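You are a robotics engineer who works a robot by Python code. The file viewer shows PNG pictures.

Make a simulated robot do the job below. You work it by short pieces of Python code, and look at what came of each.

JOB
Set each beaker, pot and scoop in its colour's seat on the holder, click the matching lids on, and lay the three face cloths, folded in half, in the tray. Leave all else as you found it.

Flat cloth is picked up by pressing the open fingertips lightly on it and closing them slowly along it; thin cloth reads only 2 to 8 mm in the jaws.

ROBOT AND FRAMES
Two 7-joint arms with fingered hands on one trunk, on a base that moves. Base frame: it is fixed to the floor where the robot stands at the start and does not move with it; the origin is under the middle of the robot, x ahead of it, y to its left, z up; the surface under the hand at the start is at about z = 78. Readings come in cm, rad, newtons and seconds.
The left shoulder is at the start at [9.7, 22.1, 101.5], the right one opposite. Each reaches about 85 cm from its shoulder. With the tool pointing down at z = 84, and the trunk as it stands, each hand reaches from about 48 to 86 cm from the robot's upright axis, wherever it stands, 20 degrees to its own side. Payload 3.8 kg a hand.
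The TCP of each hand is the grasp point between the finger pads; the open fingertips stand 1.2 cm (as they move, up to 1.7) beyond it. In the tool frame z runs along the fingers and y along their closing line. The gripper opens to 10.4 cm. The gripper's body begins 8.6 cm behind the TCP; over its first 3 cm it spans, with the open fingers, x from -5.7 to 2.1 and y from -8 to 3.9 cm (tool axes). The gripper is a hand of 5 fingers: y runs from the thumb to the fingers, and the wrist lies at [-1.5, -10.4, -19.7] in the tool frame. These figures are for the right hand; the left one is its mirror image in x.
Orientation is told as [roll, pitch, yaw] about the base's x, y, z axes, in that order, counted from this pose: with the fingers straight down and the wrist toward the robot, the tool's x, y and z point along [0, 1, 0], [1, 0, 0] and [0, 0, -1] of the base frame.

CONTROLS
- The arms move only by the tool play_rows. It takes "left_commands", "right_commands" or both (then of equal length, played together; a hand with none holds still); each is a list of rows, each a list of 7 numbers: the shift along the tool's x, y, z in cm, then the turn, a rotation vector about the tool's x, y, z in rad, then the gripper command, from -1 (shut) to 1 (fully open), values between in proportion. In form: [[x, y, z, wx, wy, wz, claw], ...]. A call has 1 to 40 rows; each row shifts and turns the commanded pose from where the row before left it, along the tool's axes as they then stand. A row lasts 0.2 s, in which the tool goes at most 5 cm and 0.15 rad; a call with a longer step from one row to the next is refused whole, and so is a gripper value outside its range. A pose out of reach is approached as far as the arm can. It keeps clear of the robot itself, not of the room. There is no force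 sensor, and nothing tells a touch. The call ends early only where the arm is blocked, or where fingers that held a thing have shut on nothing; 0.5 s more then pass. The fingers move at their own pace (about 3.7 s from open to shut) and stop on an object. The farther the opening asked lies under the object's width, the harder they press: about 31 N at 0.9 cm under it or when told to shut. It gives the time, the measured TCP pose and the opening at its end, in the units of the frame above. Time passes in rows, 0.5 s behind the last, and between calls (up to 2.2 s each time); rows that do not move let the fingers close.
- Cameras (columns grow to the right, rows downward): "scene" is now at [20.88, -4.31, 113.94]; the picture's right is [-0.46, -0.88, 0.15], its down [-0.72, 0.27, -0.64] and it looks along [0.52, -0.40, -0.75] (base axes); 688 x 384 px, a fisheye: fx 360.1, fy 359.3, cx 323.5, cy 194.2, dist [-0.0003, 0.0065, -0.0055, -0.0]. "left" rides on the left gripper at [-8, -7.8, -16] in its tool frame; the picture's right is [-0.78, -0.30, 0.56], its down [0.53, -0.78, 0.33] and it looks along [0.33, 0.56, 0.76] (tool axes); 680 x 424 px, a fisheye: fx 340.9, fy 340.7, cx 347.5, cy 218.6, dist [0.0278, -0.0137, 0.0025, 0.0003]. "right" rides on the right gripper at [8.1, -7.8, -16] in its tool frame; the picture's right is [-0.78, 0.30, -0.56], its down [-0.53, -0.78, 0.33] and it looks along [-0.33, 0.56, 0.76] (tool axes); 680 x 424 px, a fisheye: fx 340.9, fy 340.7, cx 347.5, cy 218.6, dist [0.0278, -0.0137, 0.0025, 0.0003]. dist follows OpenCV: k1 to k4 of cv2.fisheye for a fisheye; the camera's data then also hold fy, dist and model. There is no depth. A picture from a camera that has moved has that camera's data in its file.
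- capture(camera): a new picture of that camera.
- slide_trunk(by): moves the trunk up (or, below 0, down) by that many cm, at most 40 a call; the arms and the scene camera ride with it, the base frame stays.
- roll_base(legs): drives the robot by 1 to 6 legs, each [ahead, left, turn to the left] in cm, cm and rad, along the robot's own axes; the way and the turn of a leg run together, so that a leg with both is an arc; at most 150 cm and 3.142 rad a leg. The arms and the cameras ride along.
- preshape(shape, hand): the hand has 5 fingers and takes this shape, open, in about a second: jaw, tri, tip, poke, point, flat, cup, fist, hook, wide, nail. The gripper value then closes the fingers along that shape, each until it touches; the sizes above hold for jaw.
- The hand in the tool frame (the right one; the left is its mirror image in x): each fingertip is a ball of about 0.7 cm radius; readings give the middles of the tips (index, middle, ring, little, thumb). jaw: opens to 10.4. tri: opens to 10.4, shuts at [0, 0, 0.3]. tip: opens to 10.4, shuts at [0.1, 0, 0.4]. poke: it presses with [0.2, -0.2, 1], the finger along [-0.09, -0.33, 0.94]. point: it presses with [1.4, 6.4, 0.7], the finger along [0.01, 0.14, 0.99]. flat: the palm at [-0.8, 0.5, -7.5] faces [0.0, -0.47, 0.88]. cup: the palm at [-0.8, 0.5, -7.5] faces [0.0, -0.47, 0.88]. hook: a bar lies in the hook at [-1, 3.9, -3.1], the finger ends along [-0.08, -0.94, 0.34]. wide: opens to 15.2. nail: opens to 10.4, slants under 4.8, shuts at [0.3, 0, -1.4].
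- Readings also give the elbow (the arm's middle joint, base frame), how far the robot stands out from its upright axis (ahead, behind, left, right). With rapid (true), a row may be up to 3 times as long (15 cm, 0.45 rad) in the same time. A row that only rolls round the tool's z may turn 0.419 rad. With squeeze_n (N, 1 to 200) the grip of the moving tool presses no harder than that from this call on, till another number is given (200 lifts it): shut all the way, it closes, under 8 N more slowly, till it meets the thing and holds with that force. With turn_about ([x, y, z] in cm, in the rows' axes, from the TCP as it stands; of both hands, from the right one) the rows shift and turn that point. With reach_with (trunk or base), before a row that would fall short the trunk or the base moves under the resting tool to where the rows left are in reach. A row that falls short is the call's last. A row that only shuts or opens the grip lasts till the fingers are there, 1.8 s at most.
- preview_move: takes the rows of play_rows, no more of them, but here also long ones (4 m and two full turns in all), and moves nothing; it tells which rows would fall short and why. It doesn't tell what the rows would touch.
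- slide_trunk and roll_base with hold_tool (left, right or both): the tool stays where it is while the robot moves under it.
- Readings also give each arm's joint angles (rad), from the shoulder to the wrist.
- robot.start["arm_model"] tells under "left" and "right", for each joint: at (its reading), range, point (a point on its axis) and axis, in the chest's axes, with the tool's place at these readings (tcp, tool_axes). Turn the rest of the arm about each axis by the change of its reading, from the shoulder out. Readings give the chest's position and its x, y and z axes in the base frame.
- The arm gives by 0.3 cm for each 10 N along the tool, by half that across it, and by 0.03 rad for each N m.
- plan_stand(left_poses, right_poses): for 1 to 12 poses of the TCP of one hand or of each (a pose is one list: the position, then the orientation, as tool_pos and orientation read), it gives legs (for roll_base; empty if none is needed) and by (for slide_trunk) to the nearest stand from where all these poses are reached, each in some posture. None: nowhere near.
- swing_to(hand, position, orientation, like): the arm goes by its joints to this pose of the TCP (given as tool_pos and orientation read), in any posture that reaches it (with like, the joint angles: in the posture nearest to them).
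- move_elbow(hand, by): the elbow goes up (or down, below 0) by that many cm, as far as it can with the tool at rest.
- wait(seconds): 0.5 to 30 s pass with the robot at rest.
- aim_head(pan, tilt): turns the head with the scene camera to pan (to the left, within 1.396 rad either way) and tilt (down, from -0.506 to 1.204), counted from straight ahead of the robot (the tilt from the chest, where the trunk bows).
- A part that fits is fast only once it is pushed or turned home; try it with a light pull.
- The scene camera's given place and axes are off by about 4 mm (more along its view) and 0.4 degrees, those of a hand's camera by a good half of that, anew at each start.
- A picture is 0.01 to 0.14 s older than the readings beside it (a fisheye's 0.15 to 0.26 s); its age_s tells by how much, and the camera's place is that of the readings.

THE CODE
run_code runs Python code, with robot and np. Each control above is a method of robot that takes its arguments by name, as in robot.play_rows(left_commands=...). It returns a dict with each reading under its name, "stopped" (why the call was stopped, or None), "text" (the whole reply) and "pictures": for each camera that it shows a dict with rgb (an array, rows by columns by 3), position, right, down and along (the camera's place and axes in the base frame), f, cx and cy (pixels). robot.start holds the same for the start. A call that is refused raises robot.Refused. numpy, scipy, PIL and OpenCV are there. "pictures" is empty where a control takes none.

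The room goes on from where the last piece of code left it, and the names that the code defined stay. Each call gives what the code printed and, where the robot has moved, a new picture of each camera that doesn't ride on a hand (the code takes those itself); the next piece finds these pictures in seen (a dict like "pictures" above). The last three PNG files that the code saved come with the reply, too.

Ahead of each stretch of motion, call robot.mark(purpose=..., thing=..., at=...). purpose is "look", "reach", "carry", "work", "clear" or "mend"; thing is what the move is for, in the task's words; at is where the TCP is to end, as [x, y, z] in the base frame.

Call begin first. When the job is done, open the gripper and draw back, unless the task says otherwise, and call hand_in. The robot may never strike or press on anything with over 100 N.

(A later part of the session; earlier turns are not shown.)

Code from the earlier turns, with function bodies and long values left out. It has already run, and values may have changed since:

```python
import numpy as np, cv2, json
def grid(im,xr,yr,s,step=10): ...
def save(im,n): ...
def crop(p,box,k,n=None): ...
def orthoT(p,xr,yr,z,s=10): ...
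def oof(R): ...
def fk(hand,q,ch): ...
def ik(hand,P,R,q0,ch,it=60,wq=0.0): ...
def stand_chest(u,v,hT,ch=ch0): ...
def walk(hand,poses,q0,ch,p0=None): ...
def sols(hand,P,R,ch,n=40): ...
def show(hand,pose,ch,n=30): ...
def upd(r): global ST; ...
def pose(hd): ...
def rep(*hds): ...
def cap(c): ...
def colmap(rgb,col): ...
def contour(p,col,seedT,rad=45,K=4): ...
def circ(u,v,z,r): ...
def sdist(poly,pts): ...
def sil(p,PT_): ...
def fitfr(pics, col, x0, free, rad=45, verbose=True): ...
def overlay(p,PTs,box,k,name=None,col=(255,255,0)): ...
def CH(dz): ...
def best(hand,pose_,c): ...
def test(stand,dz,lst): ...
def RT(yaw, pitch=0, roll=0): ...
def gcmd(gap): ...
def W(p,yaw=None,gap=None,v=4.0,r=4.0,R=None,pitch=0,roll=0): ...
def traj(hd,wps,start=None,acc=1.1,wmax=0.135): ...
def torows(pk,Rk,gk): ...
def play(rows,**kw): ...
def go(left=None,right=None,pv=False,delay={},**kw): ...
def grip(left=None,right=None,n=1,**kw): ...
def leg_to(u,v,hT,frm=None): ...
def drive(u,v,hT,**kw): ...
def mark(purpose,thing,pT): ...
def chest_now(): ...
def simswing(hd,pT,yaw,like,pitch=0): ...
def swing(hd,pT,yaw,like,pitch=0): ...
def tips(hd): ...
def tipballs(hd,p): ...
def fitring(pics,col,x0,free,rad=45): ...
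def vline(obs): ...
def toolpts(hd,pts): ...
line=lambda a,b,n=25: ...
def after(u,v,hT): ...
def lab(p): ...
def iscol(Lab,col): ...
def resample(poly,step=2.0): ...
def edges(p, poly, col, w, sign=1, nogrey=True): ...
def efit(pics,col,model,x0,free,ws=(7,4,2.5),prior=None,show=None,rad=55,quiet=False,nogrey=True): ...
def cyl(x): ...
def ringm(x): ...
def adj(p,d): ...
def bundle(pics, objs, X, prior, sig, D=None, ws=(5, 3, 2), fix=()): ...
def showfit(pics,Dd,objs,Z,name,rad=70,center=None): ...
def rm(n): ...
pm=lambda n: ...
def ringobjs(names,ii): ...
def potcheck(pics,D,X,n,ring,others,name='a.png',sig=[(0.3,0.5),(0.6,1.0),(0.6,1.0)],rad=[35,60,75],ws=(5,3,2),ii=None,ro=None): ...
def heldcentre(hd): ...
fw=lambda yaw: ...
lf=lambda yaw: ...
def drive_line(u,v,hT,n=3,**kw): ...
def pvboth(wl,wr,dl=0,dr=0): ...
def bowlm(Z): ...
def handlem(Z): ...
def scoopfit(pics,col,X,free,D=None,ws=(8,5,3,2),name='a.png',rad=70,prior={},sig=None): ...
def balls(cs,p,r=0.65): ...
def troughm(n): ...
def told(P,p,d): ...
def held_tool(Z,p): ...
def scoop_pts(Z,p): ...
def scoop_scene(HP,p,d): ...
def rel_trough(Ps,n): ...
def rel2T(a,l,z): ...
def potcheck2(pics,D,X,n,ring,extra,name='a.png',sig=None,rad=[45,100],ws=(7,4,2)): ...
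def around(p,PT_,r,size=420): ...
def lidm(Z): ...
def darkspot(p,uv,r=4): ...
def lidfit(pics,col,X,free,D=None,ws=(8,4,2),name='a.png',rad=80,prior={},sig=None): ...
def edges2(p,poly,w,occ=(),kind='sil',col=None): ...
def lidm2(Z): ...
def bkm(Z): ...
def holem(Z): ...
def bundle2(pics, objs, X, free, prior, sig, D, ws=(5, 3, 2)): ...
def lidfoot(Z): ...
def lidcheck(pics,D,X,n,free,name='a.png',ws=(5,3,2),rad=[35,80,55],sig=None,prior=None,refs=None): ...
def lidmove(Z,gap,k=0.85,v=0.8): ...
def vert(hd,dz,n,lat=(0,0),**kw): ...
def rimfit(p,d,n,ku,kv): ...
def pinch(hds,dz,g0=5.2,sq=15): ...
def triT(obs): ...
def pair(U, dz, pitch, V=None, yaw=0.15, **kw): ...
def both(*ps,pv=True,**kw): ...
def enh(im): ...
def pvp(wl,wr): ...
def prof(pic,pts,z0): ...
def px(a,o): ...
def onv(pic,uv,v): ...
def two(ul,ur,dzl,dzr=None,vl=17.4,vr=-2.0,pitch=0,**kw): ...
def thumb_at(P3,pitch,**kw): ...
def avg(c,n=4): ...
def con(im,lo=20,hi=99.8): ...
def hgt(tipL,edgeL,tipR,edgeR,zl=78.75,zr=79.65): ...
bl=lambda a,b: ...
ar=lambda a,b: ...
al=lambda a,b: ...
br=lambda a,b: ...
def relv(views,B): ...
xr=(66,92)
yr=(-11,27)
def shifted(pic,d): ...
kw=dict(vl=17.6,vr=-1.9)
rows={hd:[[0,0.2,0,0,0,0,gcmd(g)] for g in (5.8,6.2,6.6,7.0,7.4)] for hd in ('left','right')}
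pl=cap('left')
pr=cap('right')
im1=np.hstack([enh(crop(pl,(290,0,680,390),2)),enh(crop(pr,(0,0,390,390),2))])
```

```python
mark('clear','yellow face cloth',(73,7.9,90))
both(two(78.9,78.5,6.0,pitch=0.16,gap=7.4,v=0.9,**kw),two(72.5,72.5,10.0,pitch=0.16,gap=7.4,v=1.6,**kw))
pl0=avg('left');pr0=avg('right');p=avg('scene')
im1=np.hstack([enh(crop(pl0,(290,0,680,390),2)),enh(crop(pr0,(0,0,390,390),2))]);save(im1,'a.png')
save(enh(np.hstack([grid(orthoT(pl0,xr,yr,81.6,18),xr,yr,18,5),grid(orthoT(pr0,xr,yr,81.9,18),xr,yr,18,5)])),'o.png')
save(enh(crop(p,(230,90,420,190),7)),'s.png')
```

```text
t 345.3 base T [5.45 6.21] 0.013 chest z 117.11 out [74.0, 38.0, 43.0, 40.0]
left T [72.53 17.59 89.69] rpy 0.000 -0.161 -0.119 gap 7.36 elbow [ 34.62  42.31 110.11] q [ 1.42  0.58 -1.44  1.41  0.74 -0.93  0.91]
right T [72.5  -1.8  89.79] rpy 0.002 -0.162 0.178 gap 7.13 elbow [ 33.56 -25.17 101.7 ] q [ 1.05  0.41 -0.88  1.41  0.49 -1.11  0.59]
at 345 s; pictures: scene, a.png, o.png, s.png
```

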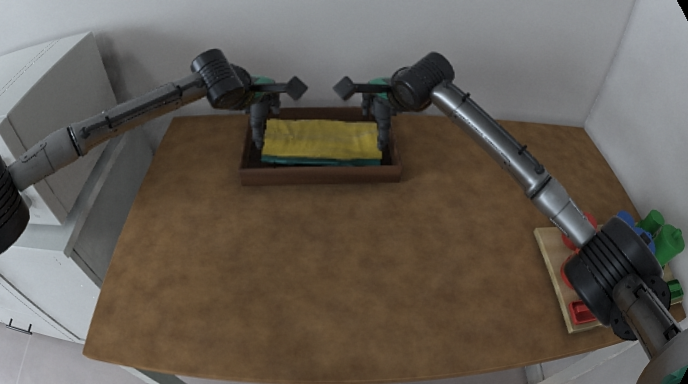

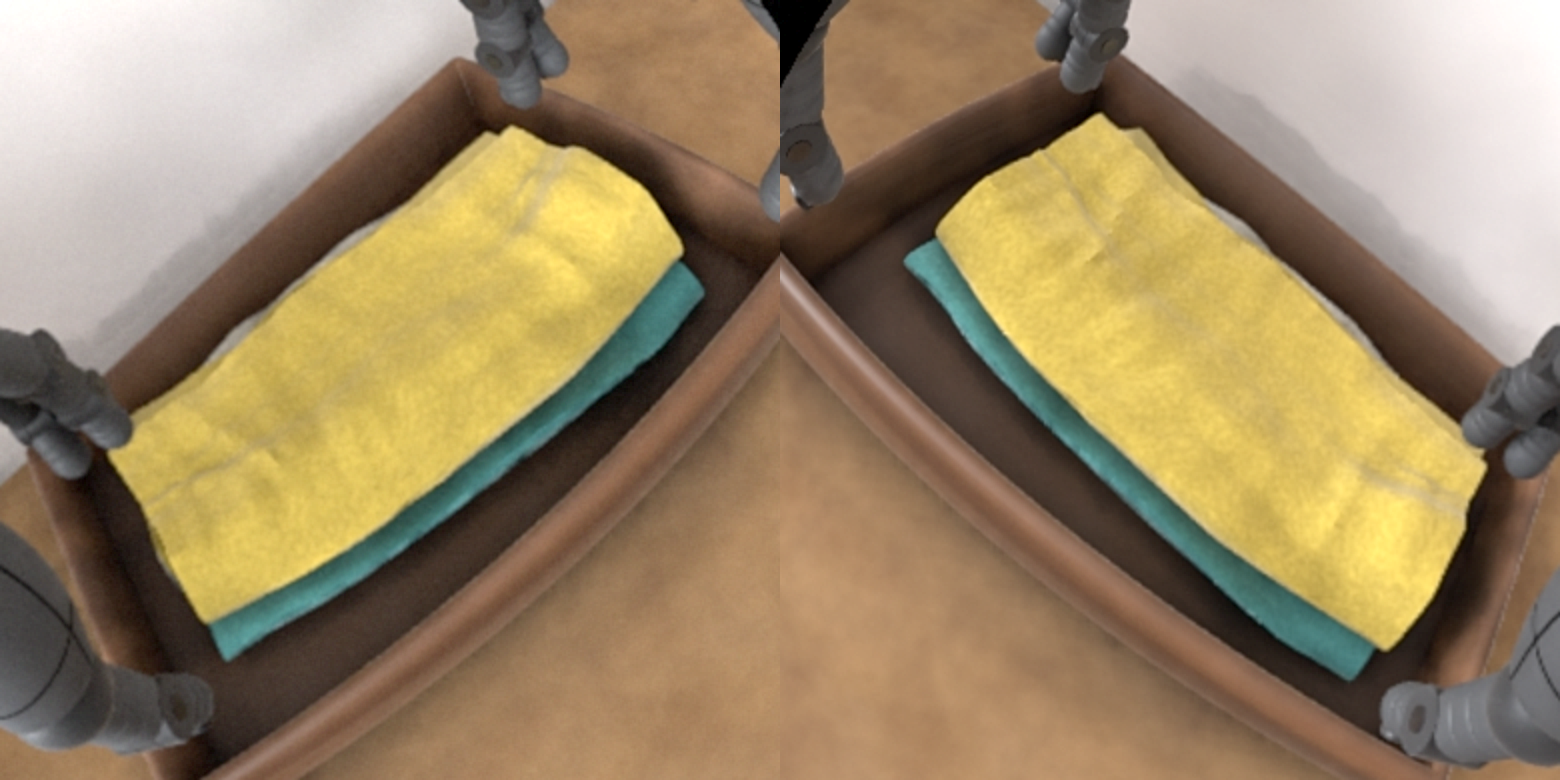

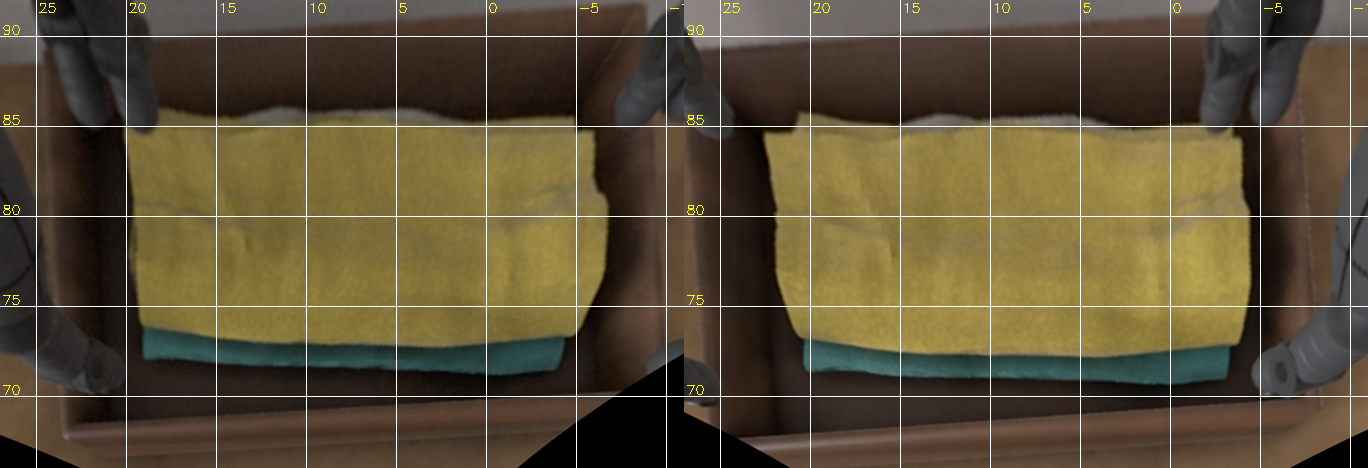

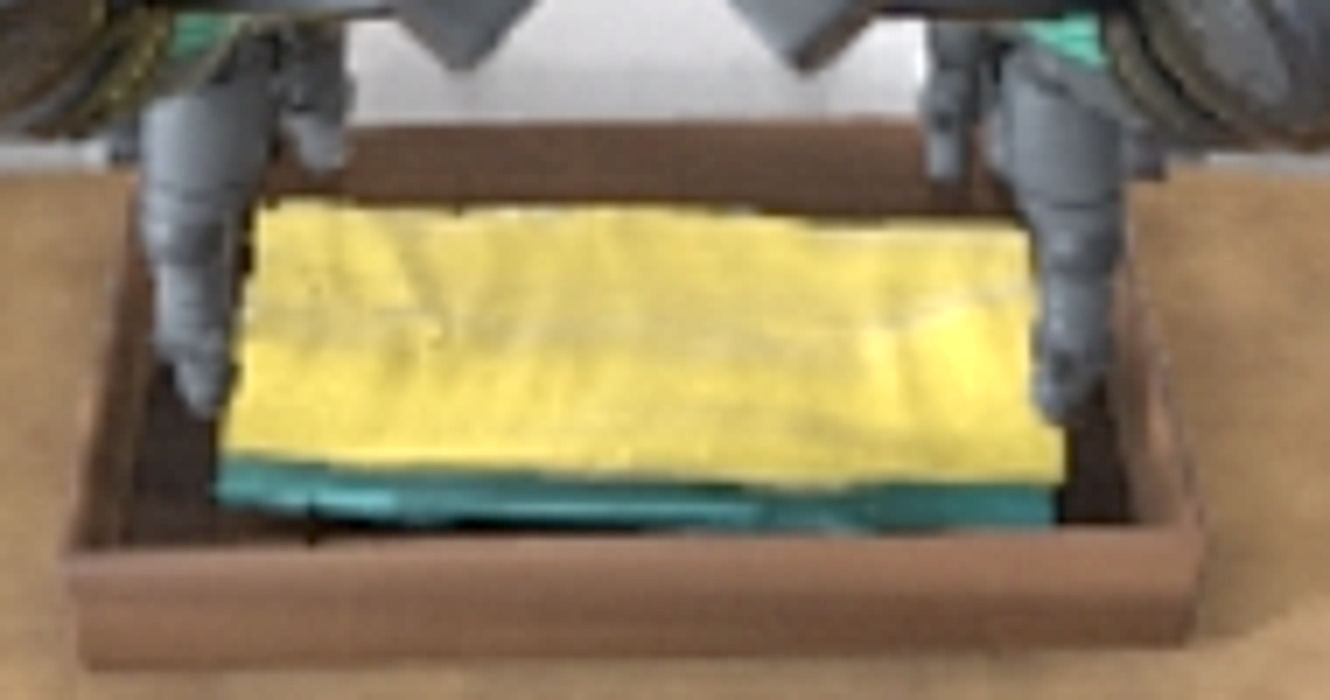

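```python
save(enh(crop(pr0,(130,35,220,105),14)),'a.png');save(enh(crop(pl0,(495,40,585,110),14)),'b.png')
mark('clear','face cloths in the tray',(57,8,97))
both((W((57,25,97),-0.15,10.4,pitch=0.25,v=2.0),W((57,-7,97),0.15,10.4,pitch=0.25,v=2.0)))
pl=avg('left');pr=avg('right');p=avg('scene')
save(enh(np.hstack([pl['rgb'],pr['rgb']])),'h.png')
```

```text
t 347.9 base T [5.45 6.21] 0.013 chest z 117.07 out [59.0, 38.0, 55.0, 51.0]
left T [56.93 24.98 96.9 ] rpy -0.002 -0.248 -0.143 gap 9.74 elbow [ 22.18  54.65 113.42] q [ 1.4   1.2  -1.36  2.23  0.7  -1.04  1.06]
right T [56.99 -7.04 96.96] rpy 0.000 -0.250 0.150 gap 9.9 elbow [ 25.25 -36.47 102.1 ] q [ 0.81  0.85 -0.73  2.23  0.5  -1.37  0.85]
at 350 s; pictures: scene, a.png, b.png, h.png
```

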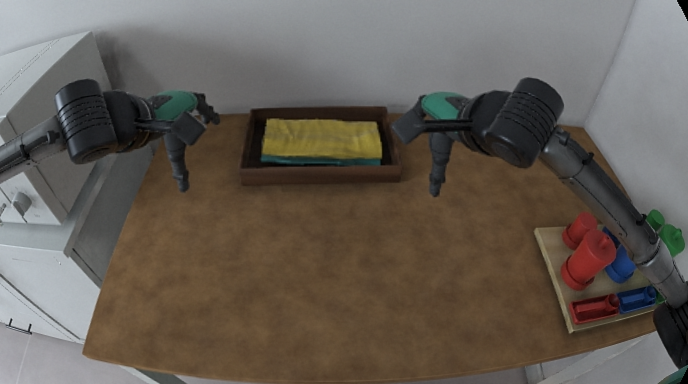

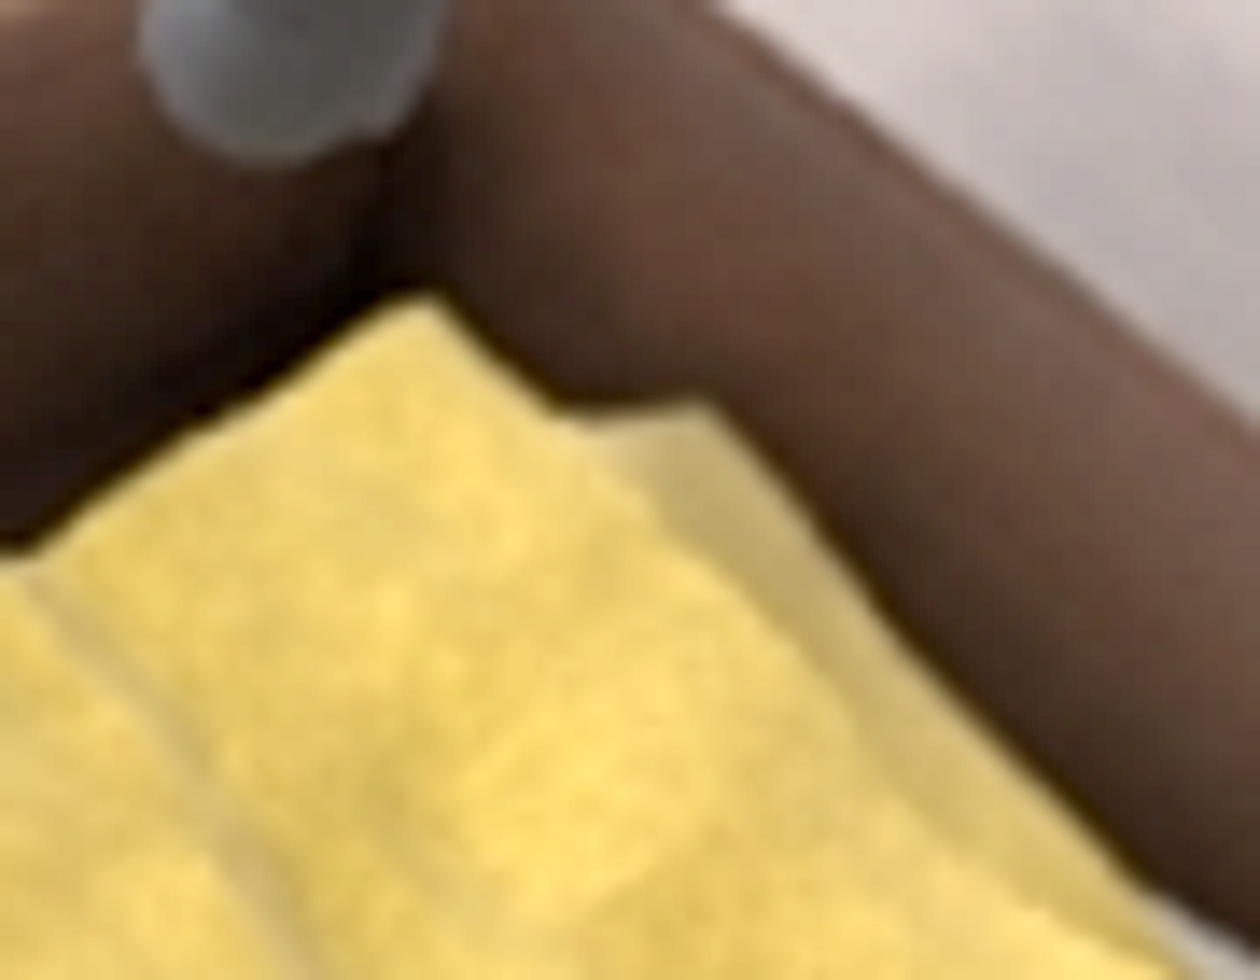

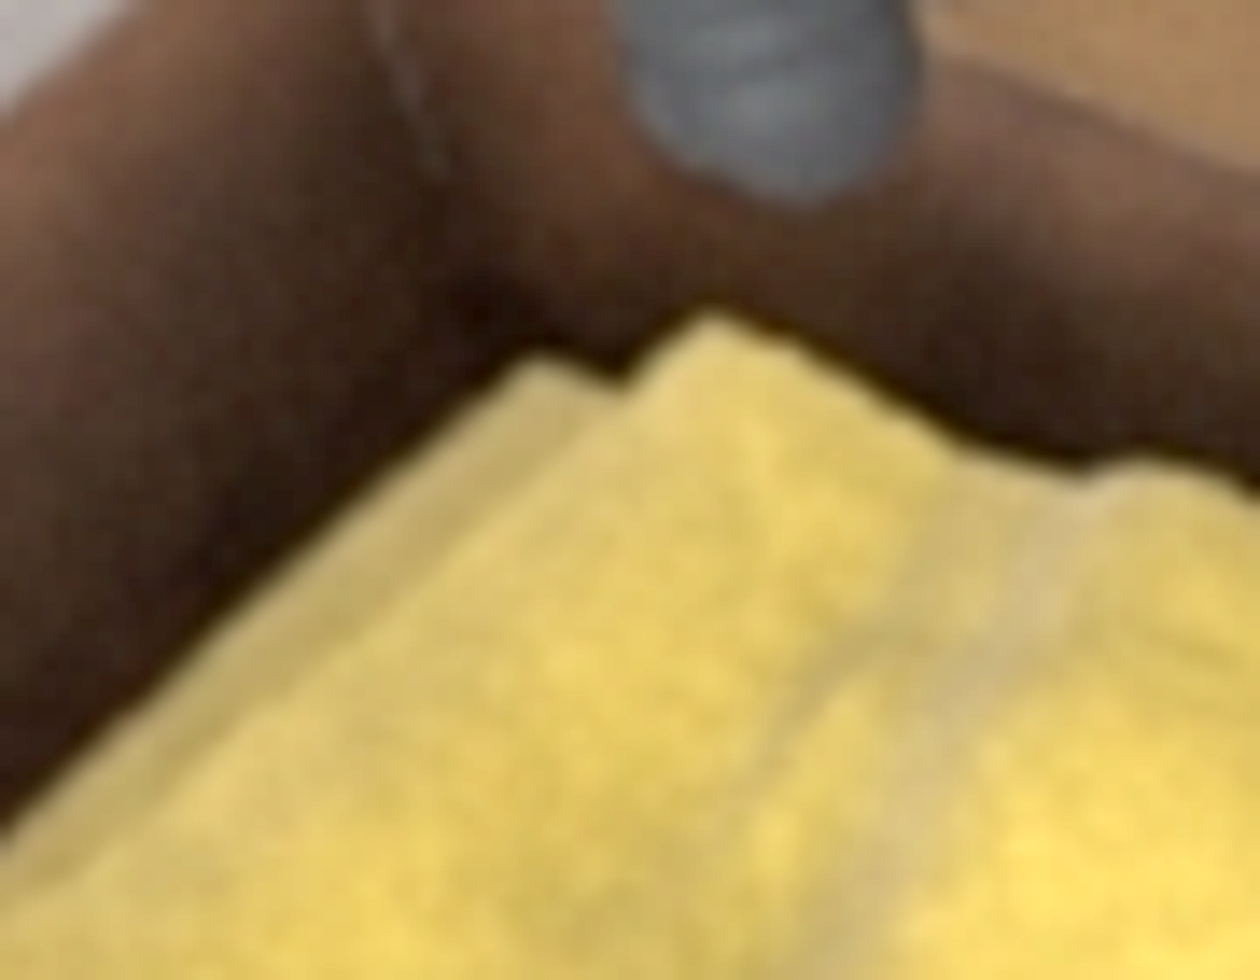

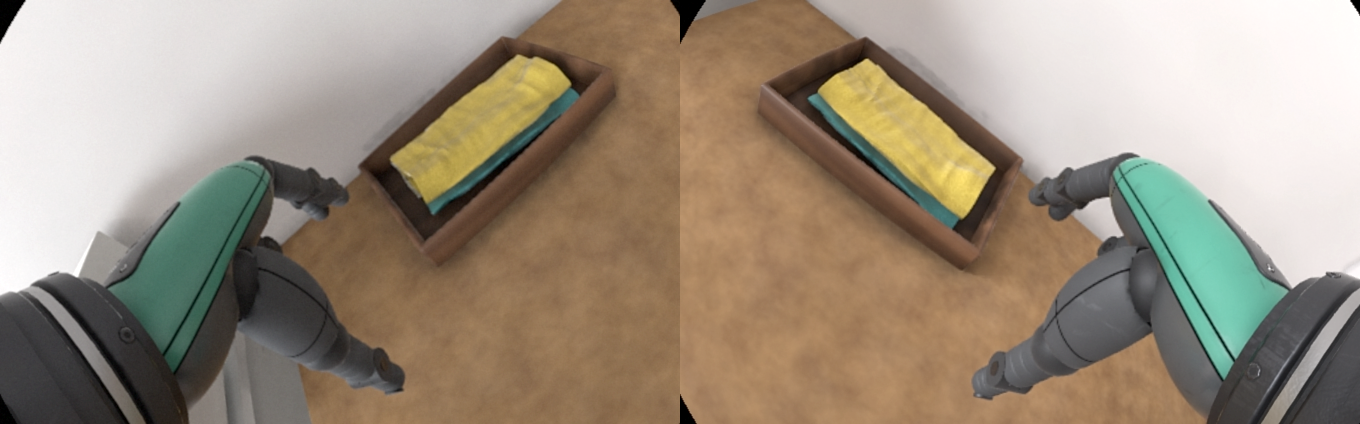

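```python
save(enh(crop(pl,(375,135,465,225),12)),'a.png');save(enh(crop(pr,(150,40,230,100),14)),'b.png');save(enh(crop(p,(245,105,315,175),14)),'c.png')
```

```text
at 350 s; pictures: a.png, b.png, c.png
```

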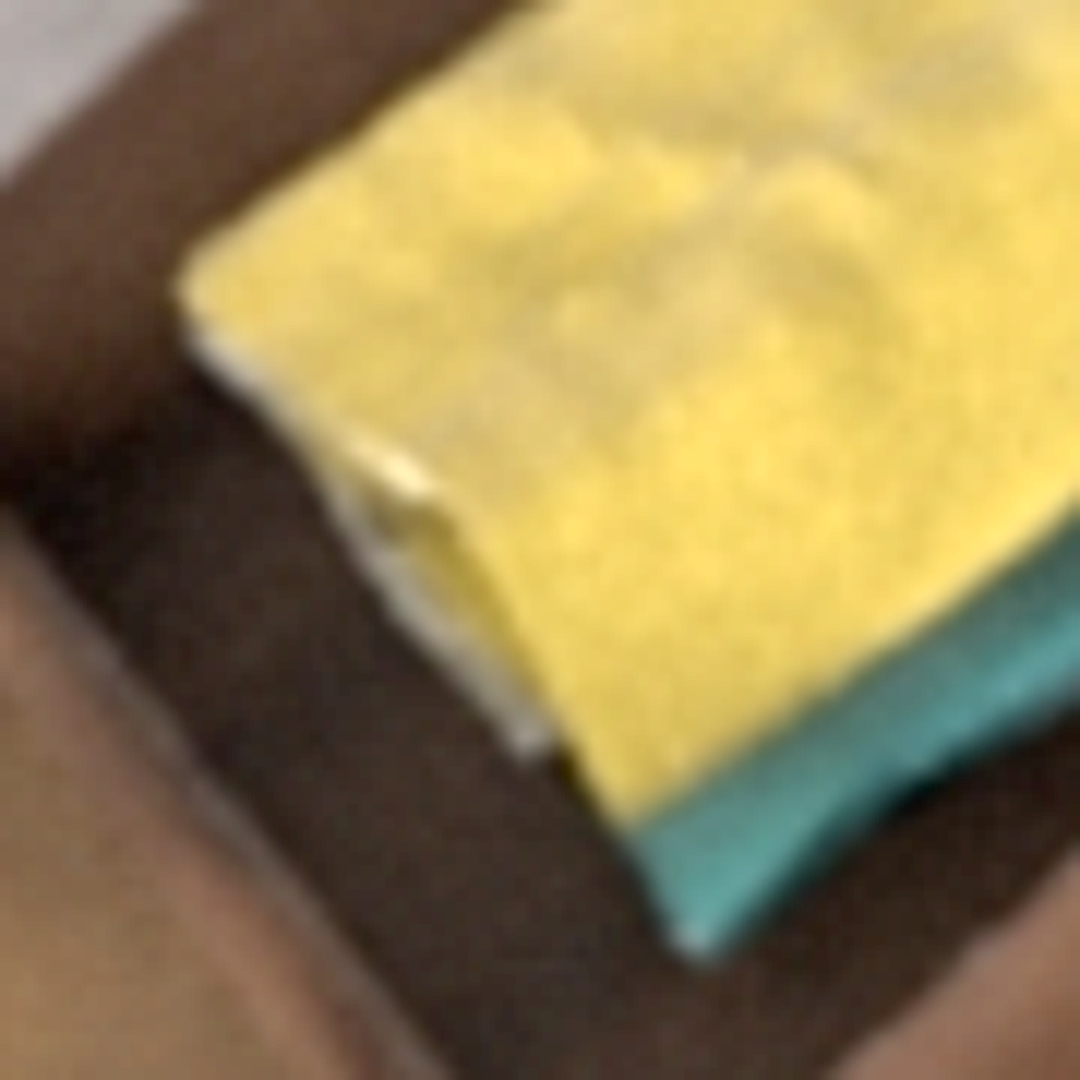

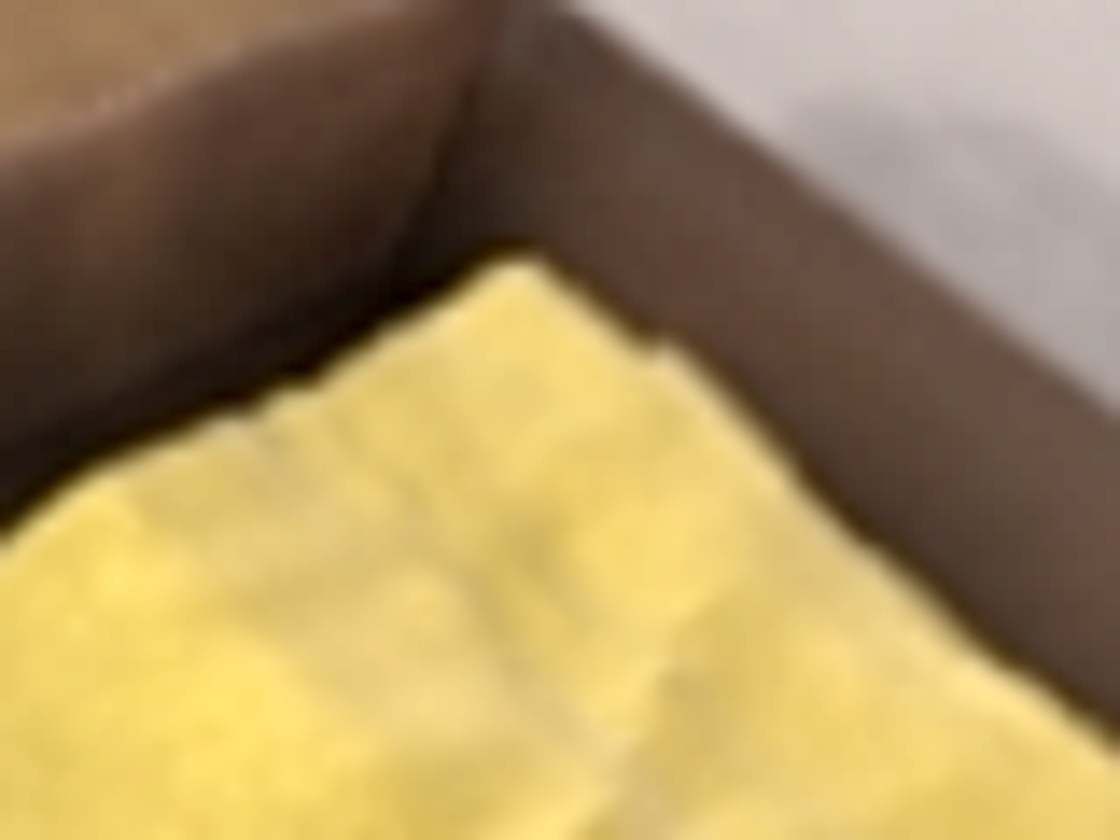

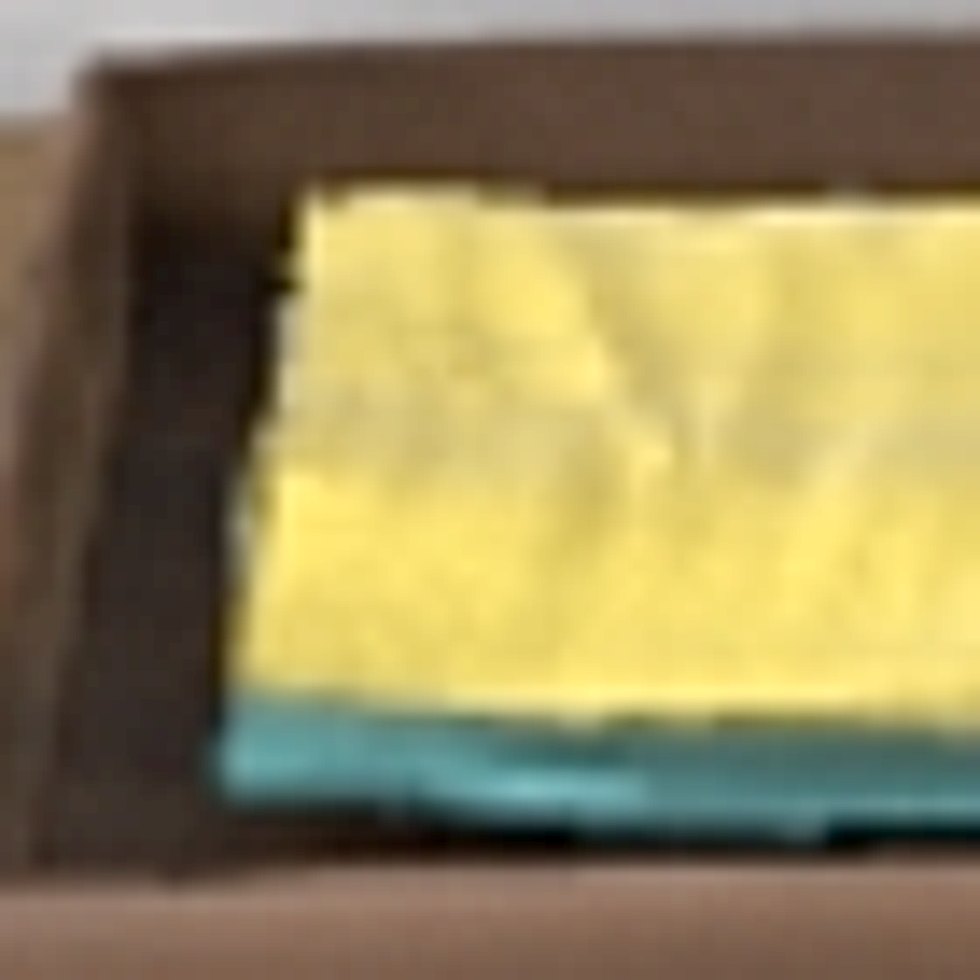

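```python
V=[(pr0,(130+705/14,35+400/14),(130+425/14,35+292/14)),(pr,(150+668/14,40+338/14),(150+525/14,40+250/14)),(pl,(375+185/12,135+268/12),(375+178/12,135+292/12)),(p,(245+345/14,105+185/14),(245+303/14,105+192/14))]
relv(V,np.array([86.0,20.3,80.6]));relv(V[:3],np.array([86.0,20.3,80.6]));relv(V[:2],np.array([86.0,20.3,80.6]))
save(enh(crop(pl,(490,35,590,115),12)),'a.png')
```

```text
diff [-3.59  0.09  2.32] res [np.float64(0.04), np.float64(0.11), np.float64(0.07), np.float64(0.17)] [array([-0.4, -0.6, -0.8]), array([-0.5, -0.5, -1. ]), array([-0.4,  0.8, -0.5]), array([-0.3,  0.7, -0.2])]
diff [-3.52  0.17  2.21] res [np.float64(0.03), np.float64(0.07), np.float64(0.05)] [array([-0.4, -0.6, -0.8]), array([-0.5, -0.5, -1. ]), array([-0.4,  0.8, -0.5])]
diff [-3.35  0.29  2.05] res [np.float64(0.04), np.float64(0.04)] [array([-0.4, -0.6, -0.8]), array([-0.5, -0.5, -1. ])]
at 350 s; pictures: a.png
```

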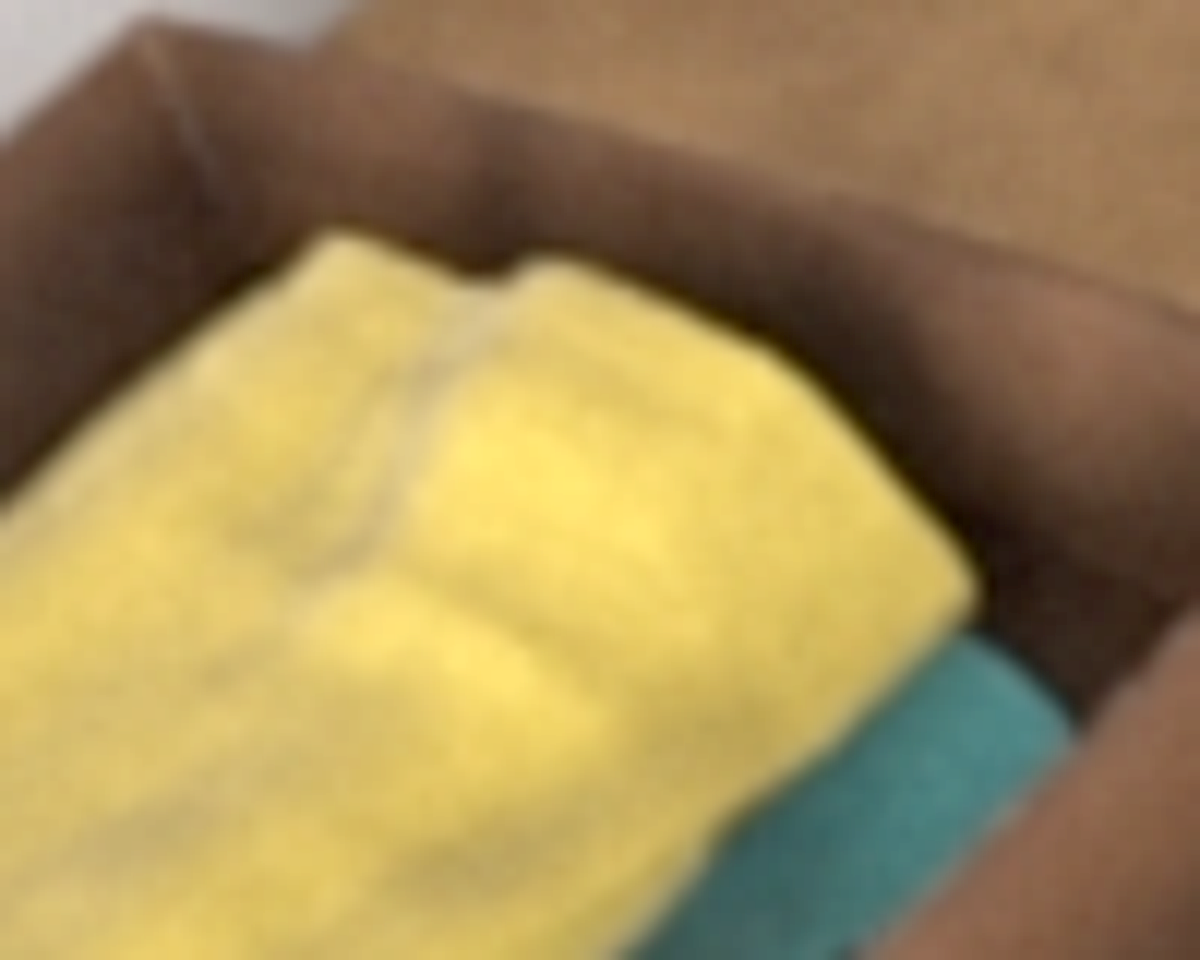

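Request:
hand_in()

```text
Handed in.
```

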